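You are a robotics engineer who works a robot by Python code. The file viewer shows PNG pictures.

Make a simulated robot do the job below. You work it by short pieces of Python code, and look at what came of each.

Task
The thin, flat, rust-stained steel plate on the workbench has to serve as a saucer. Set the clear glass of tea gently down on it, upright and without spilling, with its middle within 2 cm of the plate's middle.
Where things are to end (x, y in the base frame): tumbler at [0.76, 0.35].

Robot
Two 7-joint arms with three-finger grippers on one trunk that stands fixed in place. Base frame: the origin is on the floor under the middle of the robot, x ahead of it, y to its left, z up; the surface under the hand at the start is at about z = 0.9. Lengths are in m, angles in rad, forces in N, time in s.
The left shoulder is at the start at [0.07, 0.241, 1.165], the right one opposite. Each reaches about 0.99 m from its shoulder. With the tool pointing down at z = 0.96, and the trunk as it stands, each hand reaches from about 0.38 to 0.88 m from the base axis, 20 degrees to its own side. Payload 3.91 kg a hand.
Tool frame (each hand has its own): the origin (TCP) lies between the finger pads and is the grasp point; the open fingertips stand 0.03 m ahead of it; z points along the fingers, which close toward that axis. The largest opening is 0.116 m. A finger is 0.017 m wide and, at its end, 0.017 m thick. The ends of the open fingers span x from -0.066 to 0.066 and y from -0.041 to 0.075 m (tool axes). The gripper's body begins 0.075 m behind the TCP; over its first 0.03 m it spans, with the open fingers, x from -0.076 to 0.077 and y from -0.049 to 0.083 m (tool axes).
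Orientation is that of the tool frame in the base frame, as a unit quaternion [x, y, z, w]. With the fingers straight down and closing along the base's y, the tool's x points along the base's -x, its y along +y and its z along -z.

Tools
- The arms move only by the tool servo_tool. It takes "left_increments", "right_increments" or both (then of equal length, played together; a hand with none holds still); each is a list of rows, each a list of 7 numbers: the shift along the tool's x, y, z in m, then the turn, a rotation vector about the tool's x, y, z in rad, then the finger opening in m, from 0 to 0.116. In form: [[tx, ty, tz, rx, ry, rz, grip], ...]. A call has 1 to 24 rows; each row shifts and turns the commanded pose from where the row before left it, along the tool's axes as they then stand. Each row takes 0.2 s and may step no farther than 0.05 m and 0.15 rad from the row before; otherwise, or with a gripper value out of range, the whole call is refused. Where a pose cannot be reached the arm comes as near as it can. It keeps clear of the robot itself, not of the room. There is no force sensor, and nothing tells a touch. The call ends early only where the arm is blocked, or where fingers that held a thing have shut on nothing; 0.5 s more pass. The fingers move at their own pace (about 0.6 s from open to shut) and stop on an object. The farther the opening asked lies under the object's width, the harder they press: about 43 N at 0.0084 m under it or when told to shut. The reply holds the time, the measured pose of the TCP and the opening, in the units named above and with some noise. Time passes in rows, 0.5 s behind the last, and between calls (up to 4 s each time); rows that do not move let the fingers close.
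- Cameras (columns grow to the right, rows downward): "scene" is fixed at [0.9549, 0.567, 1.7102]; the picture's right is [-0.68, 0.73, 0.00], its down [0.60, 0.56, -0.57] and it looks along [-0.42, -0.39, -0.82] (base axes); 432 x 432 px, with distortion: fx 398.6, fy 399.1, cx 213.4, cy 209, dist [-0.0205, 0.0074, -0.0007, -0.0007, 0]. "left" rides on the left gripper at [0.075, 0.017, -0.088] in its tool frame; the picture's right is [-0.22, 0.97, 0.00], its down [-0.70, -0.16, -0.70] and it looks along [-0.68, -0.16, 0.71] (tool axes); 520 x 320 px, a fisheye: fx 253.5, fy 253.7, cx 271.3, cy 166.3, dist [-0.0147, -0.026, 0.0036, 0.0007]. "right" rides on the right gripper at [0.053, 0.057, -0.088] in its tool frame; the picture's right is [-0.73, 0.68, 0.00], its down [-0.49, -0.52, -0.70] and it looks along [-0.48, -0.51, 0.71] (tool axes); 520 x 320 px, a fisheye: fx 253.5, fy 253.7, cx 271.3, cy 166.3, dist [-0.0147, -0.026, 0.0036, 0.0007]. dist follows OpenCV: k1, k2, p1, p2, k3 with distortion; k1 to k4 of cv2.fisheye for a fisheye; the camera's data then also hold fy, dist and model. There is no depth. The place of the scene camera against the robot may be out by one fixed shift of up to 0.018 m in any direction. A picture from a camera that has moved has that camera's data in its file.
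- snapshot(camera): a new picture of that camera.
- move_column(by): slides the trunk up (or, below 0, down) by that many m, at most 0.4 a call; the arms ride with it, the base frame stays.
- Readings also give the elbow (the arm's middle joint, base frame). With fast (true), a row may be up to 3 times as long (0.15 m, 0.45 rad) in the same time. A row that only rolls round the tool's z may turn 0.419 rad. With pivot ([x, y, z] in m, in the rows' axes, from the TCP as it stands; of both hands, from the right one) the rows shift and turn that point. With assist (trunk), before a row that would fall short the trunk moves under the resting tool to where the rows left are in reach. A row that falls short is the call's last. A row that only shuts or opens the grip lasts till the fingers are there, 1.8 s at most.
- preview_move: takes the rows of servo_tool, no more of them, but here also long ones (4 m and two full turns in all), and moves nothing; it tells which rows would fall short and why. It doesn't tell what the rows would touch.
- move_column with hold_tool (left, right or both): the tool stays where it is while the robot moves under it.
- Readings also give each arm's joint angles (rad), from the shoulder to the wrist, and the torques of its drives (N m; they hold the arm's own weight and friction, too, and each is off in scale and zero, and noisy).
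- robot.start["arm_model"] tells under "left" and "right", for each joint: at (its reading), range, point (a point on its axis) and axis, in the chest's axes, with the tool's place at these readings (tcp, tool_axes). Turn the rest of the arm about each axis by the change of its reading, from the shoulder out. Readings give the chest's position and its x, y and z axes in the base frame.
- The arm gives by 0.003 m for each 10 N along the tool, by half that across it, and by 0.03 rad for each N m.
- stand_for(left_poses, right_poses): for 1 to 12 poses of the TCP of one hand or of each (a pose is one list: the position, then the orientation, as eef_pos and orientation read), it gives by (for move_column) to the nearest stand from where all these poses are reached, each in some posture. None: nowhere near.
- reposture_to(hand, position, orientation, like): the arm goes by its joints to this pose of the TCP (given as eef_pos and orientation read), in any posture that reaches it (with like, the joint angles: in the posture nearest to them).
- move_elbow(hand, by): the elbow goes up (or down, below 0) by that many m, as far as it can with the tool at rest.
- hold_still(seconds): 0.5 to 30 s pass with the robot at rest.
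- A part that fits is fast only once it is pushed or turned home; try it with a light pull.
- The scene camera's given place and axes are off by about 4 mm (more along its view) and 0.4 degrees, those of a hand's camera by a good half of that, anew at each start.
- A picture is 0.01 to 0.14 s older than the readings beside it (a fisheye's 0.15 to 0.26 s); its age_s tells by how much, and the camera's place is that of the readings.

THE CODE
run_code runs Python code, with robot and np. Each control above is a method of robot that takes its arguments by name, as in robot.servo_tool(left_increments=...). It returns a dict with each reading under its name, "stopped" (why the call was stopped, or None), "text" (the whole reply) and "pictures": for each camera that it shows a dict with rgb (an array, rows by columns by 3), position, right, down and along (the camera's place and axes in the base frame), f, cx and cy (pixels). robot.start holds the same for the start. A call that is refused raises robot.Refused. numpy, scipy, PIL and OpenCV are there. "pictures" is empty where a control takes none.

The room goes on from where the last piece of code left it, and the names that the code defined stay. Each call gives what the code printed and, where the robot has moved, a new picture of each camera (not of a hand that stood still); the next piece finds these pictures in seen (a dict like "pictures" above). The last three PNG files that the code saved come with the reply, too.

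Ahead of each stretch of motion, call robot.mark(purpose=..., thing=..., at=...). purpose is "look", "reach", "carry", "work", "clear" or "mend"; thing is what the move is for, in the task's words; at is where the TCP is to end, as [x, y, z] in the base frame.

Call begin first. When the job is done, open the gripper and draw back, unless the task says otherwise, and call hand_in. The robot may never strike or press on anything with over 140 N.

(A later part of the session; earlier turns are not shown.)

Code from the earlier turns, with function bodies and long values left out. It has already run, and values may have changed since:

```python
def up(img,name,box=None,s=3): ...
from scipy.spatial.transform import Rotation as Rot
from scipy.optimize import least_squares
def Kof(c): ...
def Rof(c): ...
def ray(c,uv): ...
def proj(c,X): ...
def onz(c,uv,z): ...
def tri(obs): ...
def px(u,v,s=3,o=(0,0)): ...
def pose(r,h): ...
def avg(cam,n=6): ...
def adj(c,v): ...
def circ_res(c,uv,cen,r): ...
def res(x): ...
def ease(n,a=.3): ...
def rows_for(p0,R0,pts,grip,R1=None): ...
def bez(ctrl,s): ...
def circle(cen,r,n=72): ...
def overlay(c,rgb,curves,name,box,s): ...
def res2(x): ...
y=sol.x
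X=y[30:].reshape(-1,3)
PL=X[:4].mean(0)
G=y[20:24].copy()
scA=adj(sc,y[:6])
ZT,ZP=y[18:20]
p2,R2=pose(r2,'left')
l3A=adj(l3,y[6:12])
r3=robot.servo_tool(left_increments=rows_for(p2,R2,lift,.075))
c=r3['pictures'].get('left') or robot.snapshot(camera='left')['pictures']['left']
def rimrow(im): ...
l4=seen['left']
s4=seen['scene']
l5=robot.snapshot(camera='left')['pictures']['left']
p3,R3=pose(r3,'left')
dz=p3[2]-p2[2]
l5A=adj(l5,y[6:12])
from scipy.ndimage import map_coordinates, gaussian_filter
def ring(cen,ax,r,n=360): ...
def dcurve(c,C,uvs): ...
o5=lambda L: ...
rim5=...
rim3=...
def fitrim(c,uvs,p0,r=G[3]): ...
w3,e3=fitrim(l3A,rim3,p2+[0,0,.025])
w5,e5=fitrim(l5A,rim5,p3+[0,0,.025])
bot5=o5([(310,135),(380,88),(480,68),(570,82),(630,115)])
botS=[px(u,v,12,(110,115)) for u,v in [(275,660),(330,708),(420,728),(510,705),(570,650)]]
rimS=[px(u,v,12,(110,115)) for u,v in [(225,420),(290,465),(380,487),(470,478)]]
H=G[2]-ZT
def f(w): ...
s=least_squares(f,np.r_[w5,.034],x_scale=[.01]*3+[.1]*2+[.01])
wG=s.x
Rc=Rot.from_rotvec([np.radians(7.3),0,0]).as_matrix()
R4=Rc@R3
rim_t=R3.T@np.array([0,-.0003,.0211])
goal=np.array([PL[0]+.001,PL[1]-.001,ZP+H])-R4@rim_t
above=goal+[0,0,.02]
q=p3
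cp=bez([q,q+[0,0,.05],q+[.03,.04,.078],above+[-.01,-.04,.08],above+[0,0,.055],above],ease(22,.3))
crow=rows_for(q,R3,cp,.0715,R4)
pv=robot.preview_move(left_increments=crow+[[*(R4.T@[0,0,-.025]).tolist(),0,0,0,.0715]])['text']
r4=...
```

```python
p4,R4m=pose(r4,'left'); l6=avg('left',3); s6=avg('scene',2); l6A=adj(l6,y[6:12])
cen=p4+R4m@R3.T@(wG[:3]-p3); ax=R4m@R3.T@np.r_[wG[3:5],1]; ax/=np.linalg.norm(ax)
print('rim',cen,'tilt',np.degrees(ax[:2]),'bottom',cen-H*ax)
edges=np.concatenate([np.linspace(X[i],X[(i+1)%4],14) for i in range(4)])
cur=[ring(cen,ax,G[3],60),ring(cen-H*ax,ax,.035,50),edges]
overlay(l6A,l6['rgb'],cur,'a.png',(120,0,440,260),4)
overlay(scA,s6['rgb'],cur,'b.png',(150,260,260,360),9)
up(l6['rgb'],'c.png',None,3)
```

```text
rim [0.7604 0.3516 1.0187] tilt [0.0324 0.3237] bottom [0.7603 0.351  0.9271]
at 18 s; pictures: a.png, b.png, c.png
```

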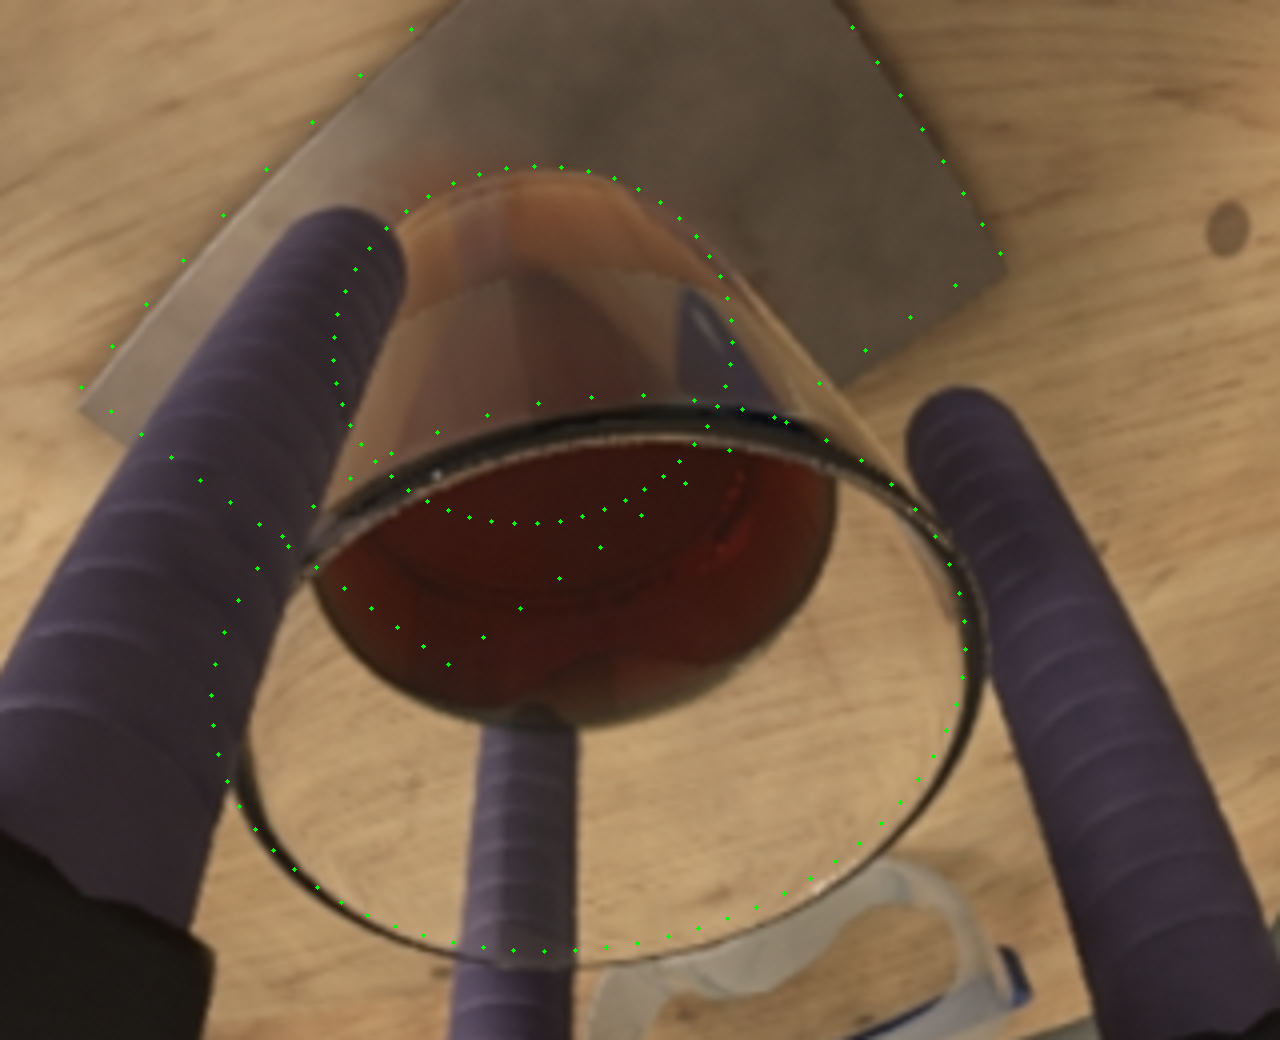

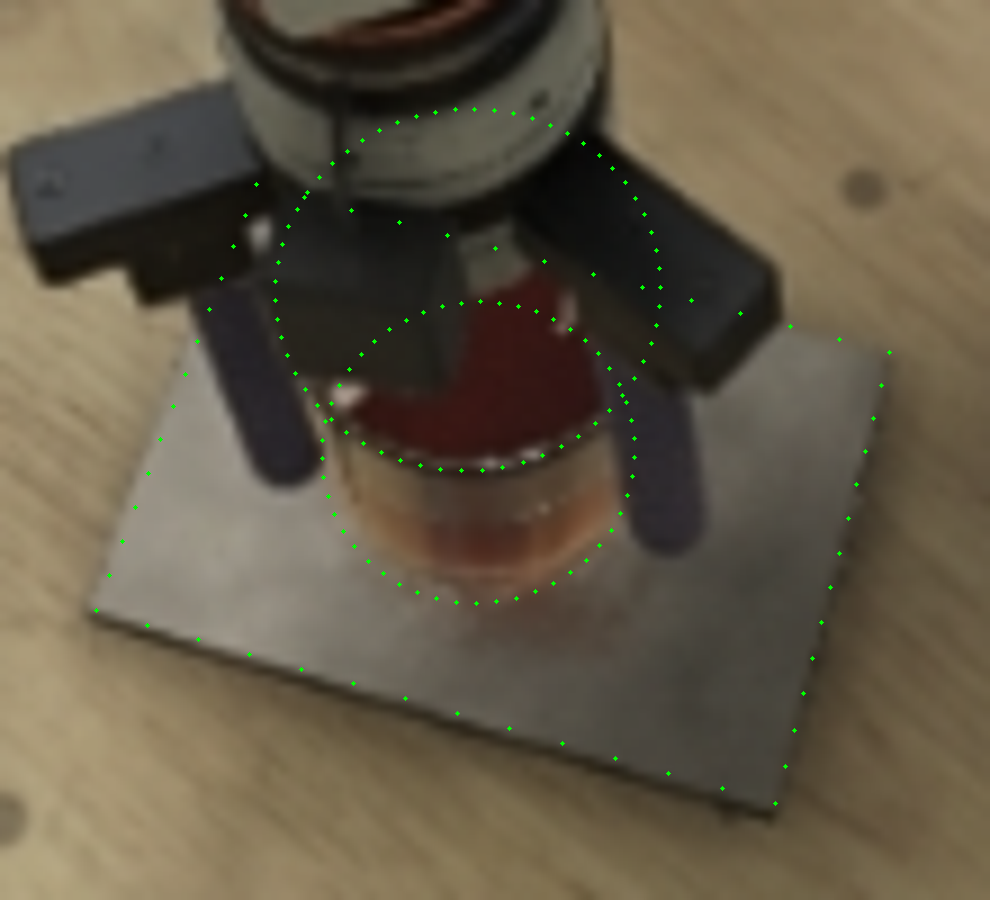

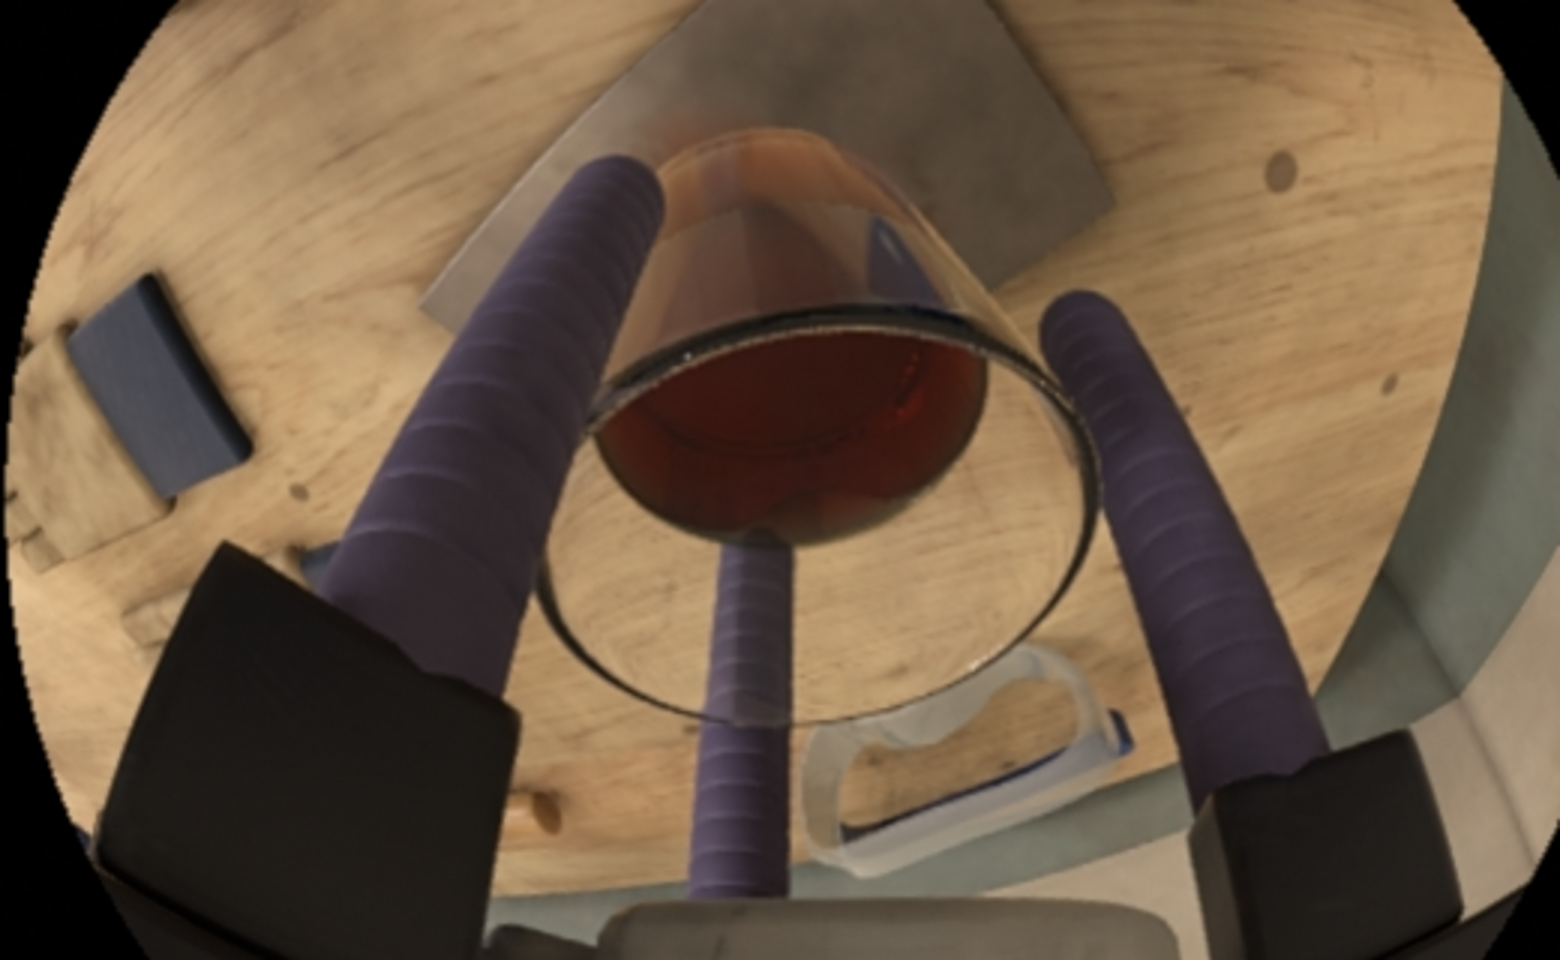

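```python
d=np.array([-.002,.0025,-.0225])
robot.mark(purpose="carry",thing="clear glass of tea",at=[float(v) for v in p4+d])
zz=np.cumsum([.003,.005,.004,.003,.002,.0015,.0015,.0015,.001]); sxy=np.minimum(1,zz/.012)
path=p4+np.c_[d[0]*sxy,d[1]*sxy,-zz]
r5=robot.servo_tool(left_increments=rows_for(p4,R4m,path,.0715))
print(r5['stopped'],r5['text'])
l7=avg('left',3); s7=avg('scene',2)
print(l6['position'],l7['position'])
up(l7['rgb'],'a.png',(120,0,440,260),4); up(s7['rgb'],'b.png',(150,260,260,360),9)
```

```text
None time: 20.4
left_eef_pos: [0.7572, 0.3558, 0.9776]
left_orientation: [-0.002, 0.998, 0.065, 0.001]
left_width: 0.078
left_joint angles: [2.176, 0.216, 0.115, 1.063, -0.014, -1.325, 0.433]
left_joint torques: [31.75, -4.63, 2.1, -8.84, -0.2, -0.16, 0.22]
left_elbow: [0.3862, 0.3162, 1.344]
right_eef_pos: [0.5737, -0.2829, 1.1541]
right_orientation: [0.001, 1.0, 0.0, 0.0]
right_width: 0.1159
right_joint angles: [2.862, 0.298, 0.147, 1.723, 0.051, -1.41, 0.602]
right_joint torques: [14.24, -5.69, 3.08, -8.46, 0.13, -0.01, -0.08]
right_elbow: [0.1989, -0.3456, 1.4999]
left joints allow a turn about the tool's z of: [3.84, -2.967]
trunk travel left (down, up): [-0.702, 0.138]
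chest position: [0.0055, 0.0002, 1.1637]
chest axes: [[1.0, 0.0, -0.0044], [0.0, 1.0, -0.0001], [0.0044, 0.0001, 1.0]]
[0.6859 0.361  1.0882] [0.6821 0.3636 1.0686]
at 20 s; pictures: scene, left, a.png, b.png
```

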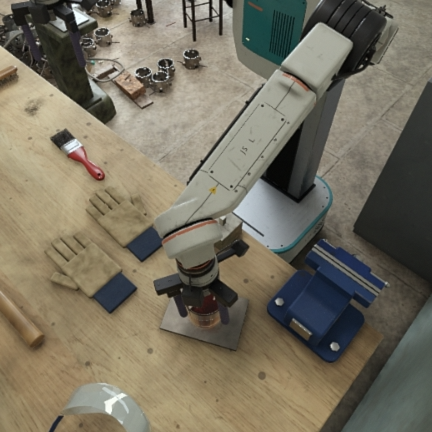

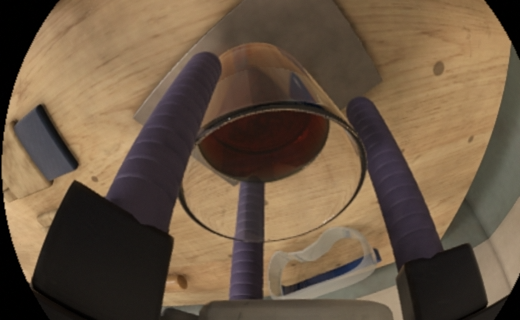

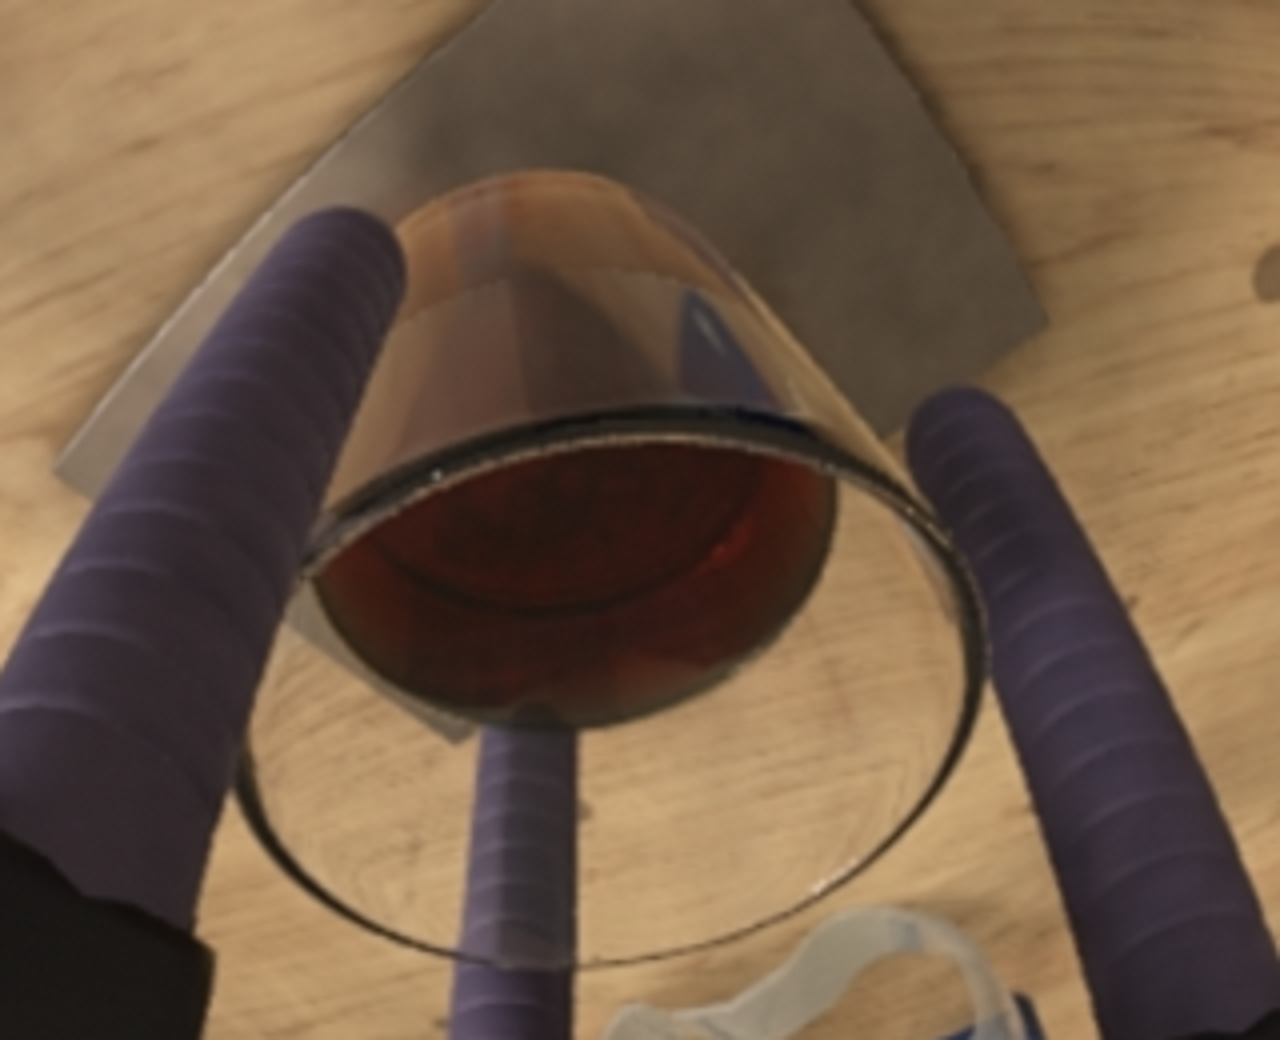

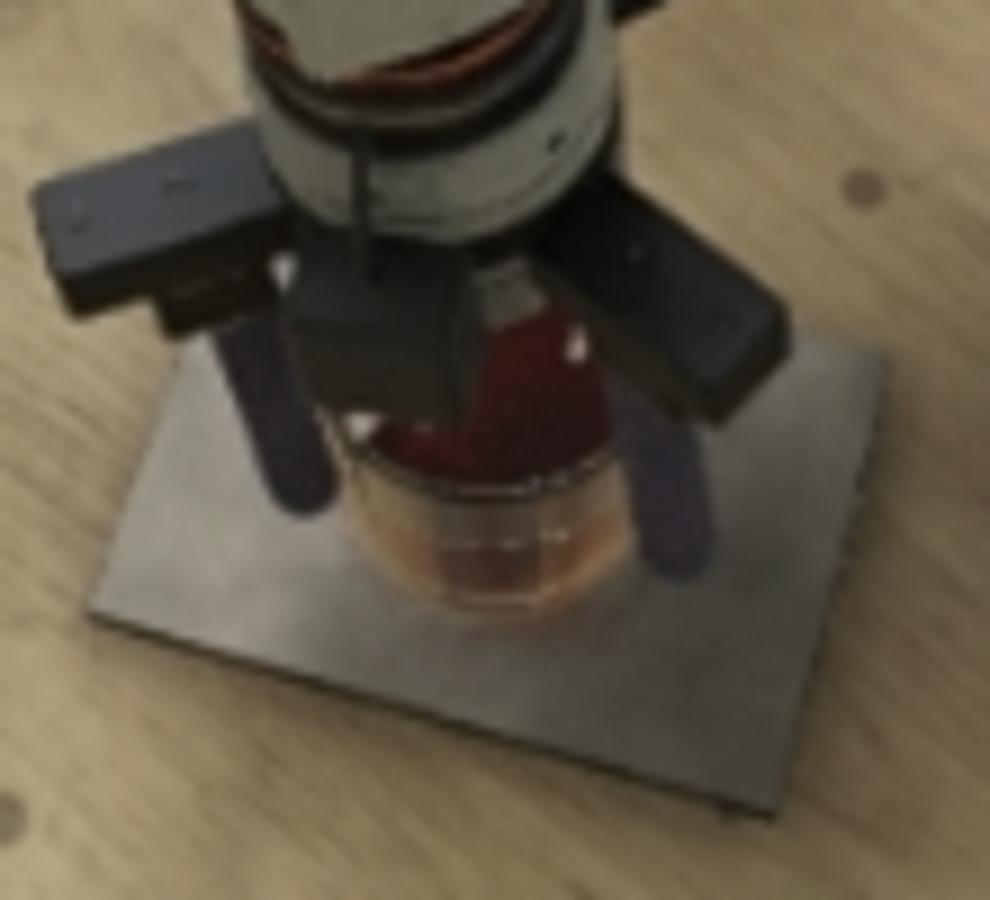

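```python
p5,R5=pose(r5,'left'); end=p5+[-.07,-.01,.16]
robot.mark(purpose="clear",thing="clear glass of tea",at=[float(v) for v in end])
path=bez([p5,p5+[0,-.006,.09],p5+[0,-.01,.14],end],ease(8,.4))
print(path-p5)
rows=[[0,0,0,0,0,0,g] for g in (.077,.083,.098,.116,.116)]+rows_for(p5,R5,path,.116)
r6=robot.servo_tool(left_increments=rows)
print(r6['stopped'],r6['text'])
```

```text
[[-0.     -0.0003  0.0045]
 [-0.0001 -0.0017  0.0249]
 [-0.001  -0.004   0.0589]
 [-0.0058 -0.0065  0.0957]
 [-0.0207 -0.0087  0.1295]
 [-0.0467 -0.0098  0.151 ]
 [-0.0657 -0.01    0.1587]
 [-0.07   -0.01    0.16  ]]
None time: 24.3
left_eef_pos: [0.6871, 0.3472, 1.1348]
left_orientation: [-0.003, 0.998, 0.061, 0.001]
left_width: 0.116
left_joint angles: [2.545, 0.25, 0.124, 1.286, 0.033, -1.527, 0.536]
left_joint torques: [28.31, -6.42, 3.07, -9.6, -0.29, -0.13, 0.26]
left_elbow: [0.2977, 0.3287, 1.4418]
right_eef_pos: [0.5744, -0.2828, 1.1538]
right_orientation: [0.0, 1.0, 0.0, 0.0]
right_width: 0.1159
right_joint angles: [2.859, 0.297, 0.148, 1.719, 0.051, -1.41, 0.602]
right_joint torques: [15.17, -5.34, 3.17, -8.21, 0.04, 0.05, -0.14]
right_elbow: [0.199, -0.3447, 1.4992]
left joints allow a turn about the tool's z of: [4.712, -2.967]
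trunk travel left (down, up): [-0.702, 0.138]
chest position: [0.0052, -0.0005, 1.1646]
chest axes: [[1.0, 0.0, -0.0044], [0.0, 1.0, 0.0], [0.0044, 0.0, 1.0]]
at 24 s; pictures: scene, left
```

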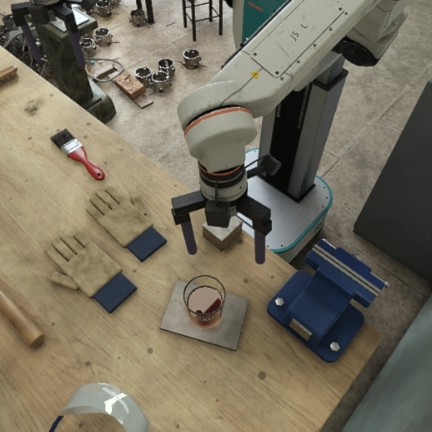

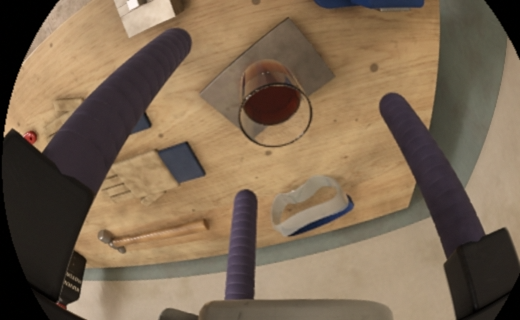

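```python
l8=avg('left',3); s8=avg('scene',3); l8A=adj(l8,y[6:12])
from scipy.optimize import minimize
def darkfit(c,rgb):
    g=gaussian_filter(rgb.astype(float).mean(2),.6); best=None
    for dx in np.arange(-.012,.0121,.0005):
        for dy in np.arange(-.012,.0121,.0005):
            ce=[PL[0]+dx,PL[1]+dy,ZP+H]
            v=[map_coordinates(g,proj(c,circle(ce,G[3]+e))[:,::-1].T,order=1) for e in (0,-.003,.003)]
            sc_=np.mean(v[0]-np.minimum(v[1],v[2]))
            if best is None or sc_<best[0]: best=(sc_,dx,dy)
    return np.array(best)
bs=darkfit(scA,s8['rgb']); bl=darkfit(l8A,l8['rgb']); print('offset from plate middle',bs[1:],bl[1:],'glass',PL[:2]+bs[1:])
for c_,im,b,n,box,k in ((scA,s8,bs,'a.png',(150,260,260,360),9),(l8A,l8,bl,'b.png',(190,5,350,165),6)):
    ce=PL[:2]+b[1:]
    overlay(c_,im['rgb'],[circle([*ce,ZP+H],G[3],40),circle([*ce,ZP+.051],.0358,30),edges],n,box,k)
up(s8['rgb'],'c.png',None,3)
```

```text
offset from plate middle [-0.0005 -0.001 ] [-0.001 -0.002] glass [0.756  0.3532]
at 24 s; pictures: a.png, b.png, c.png
```

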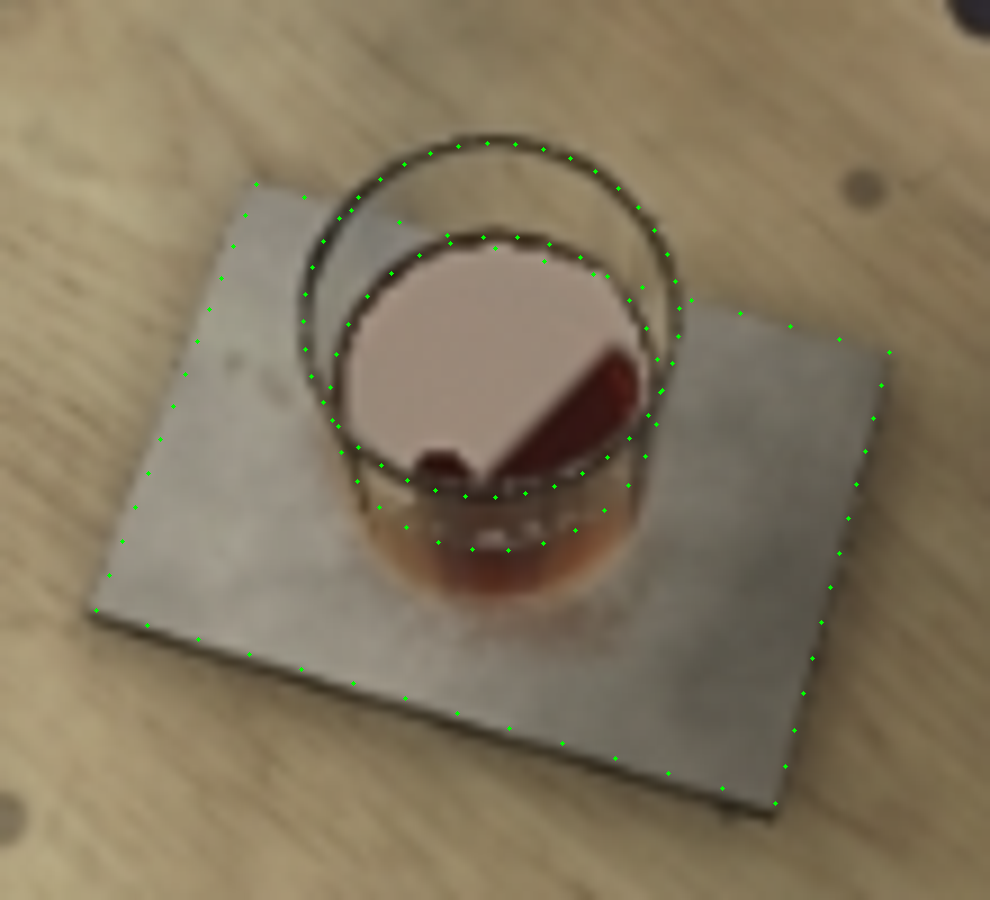

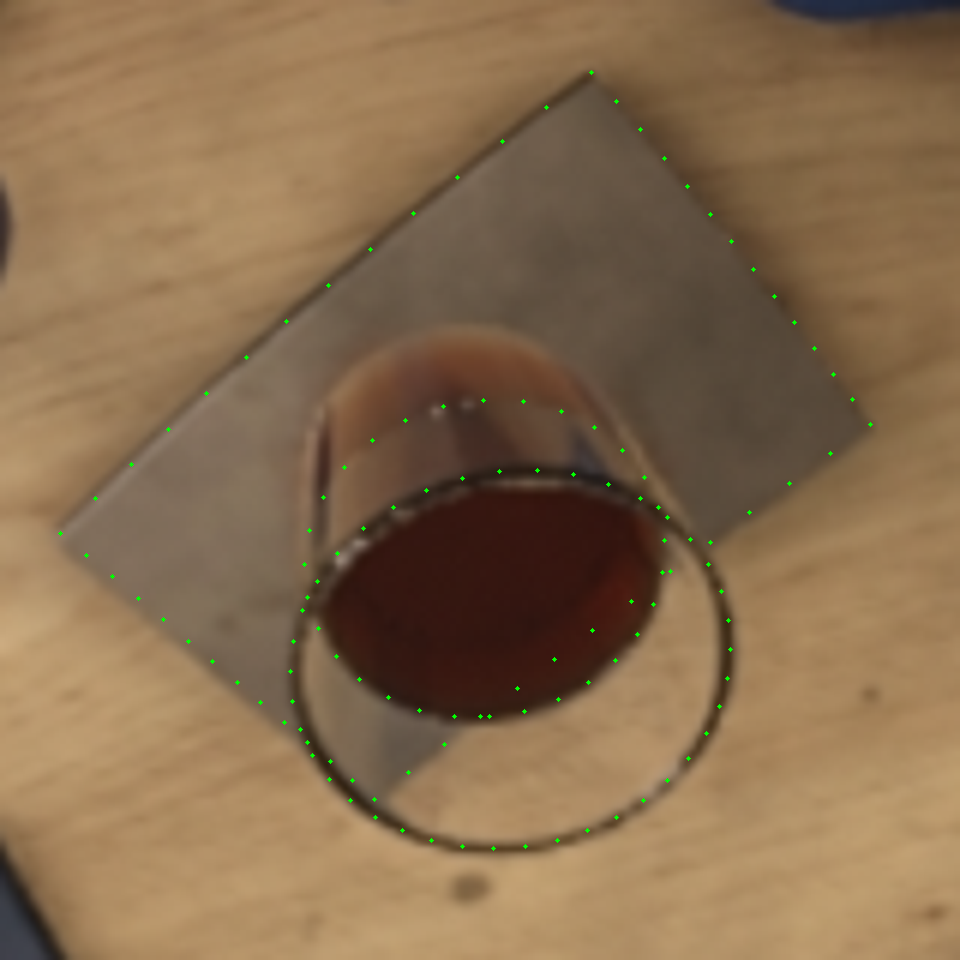

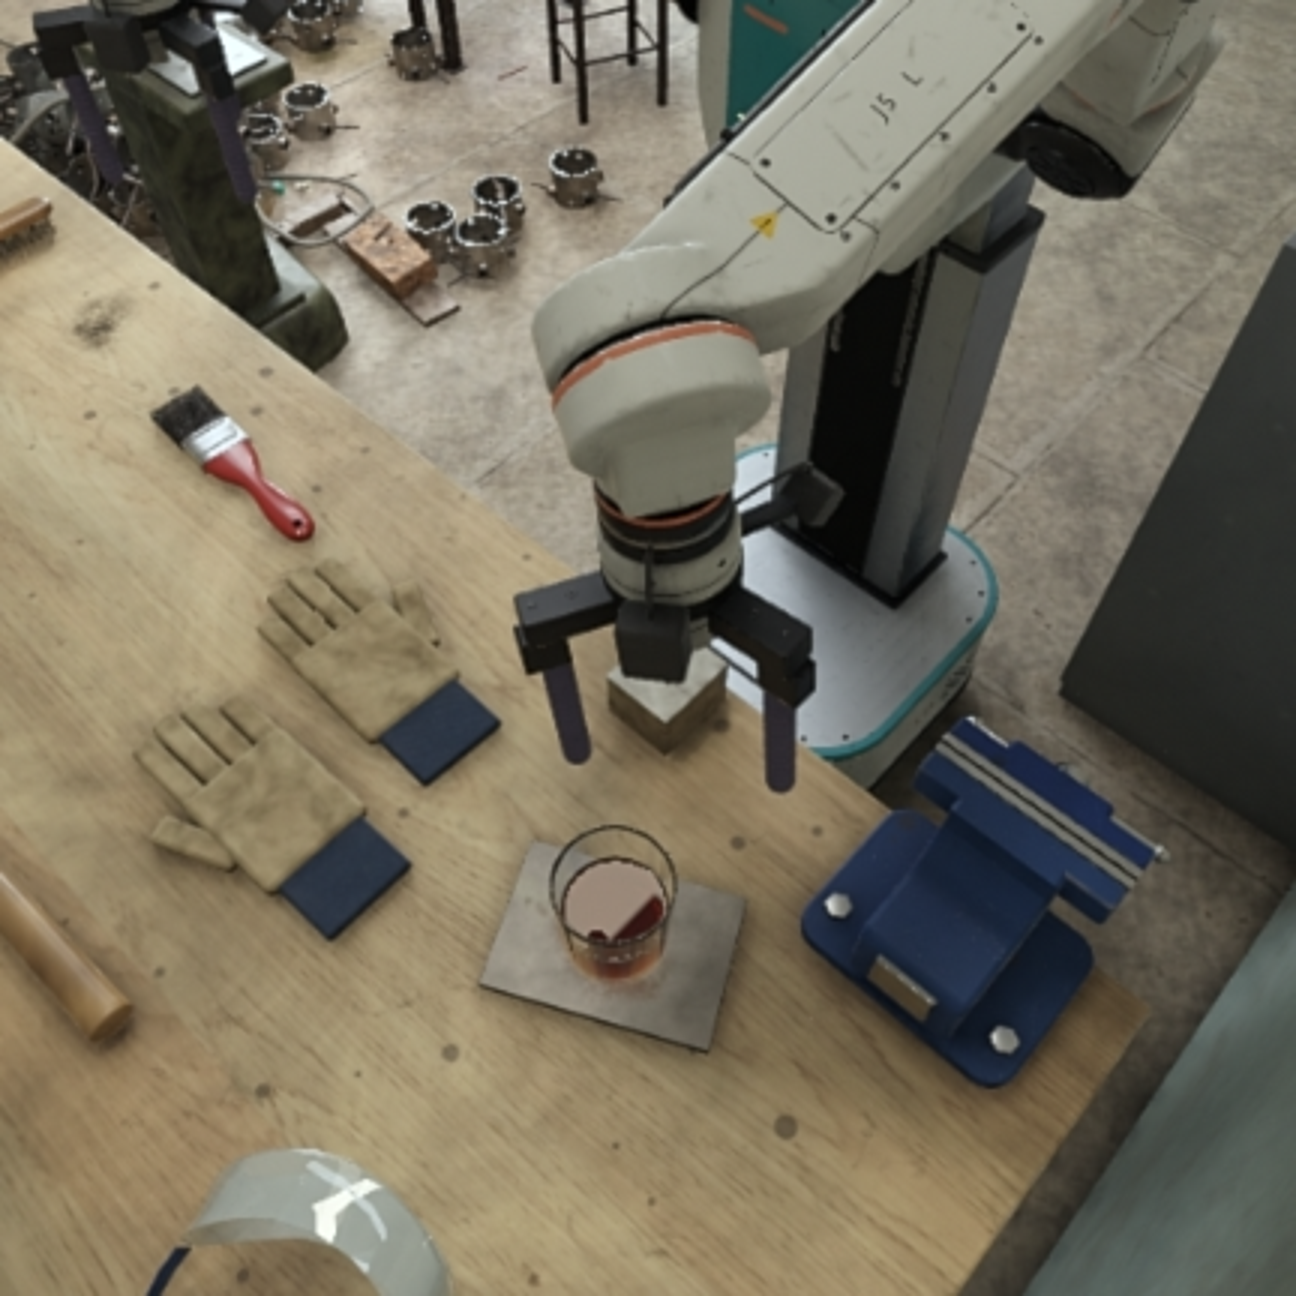

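Request:
hand_in()

```text
Handed in.
```

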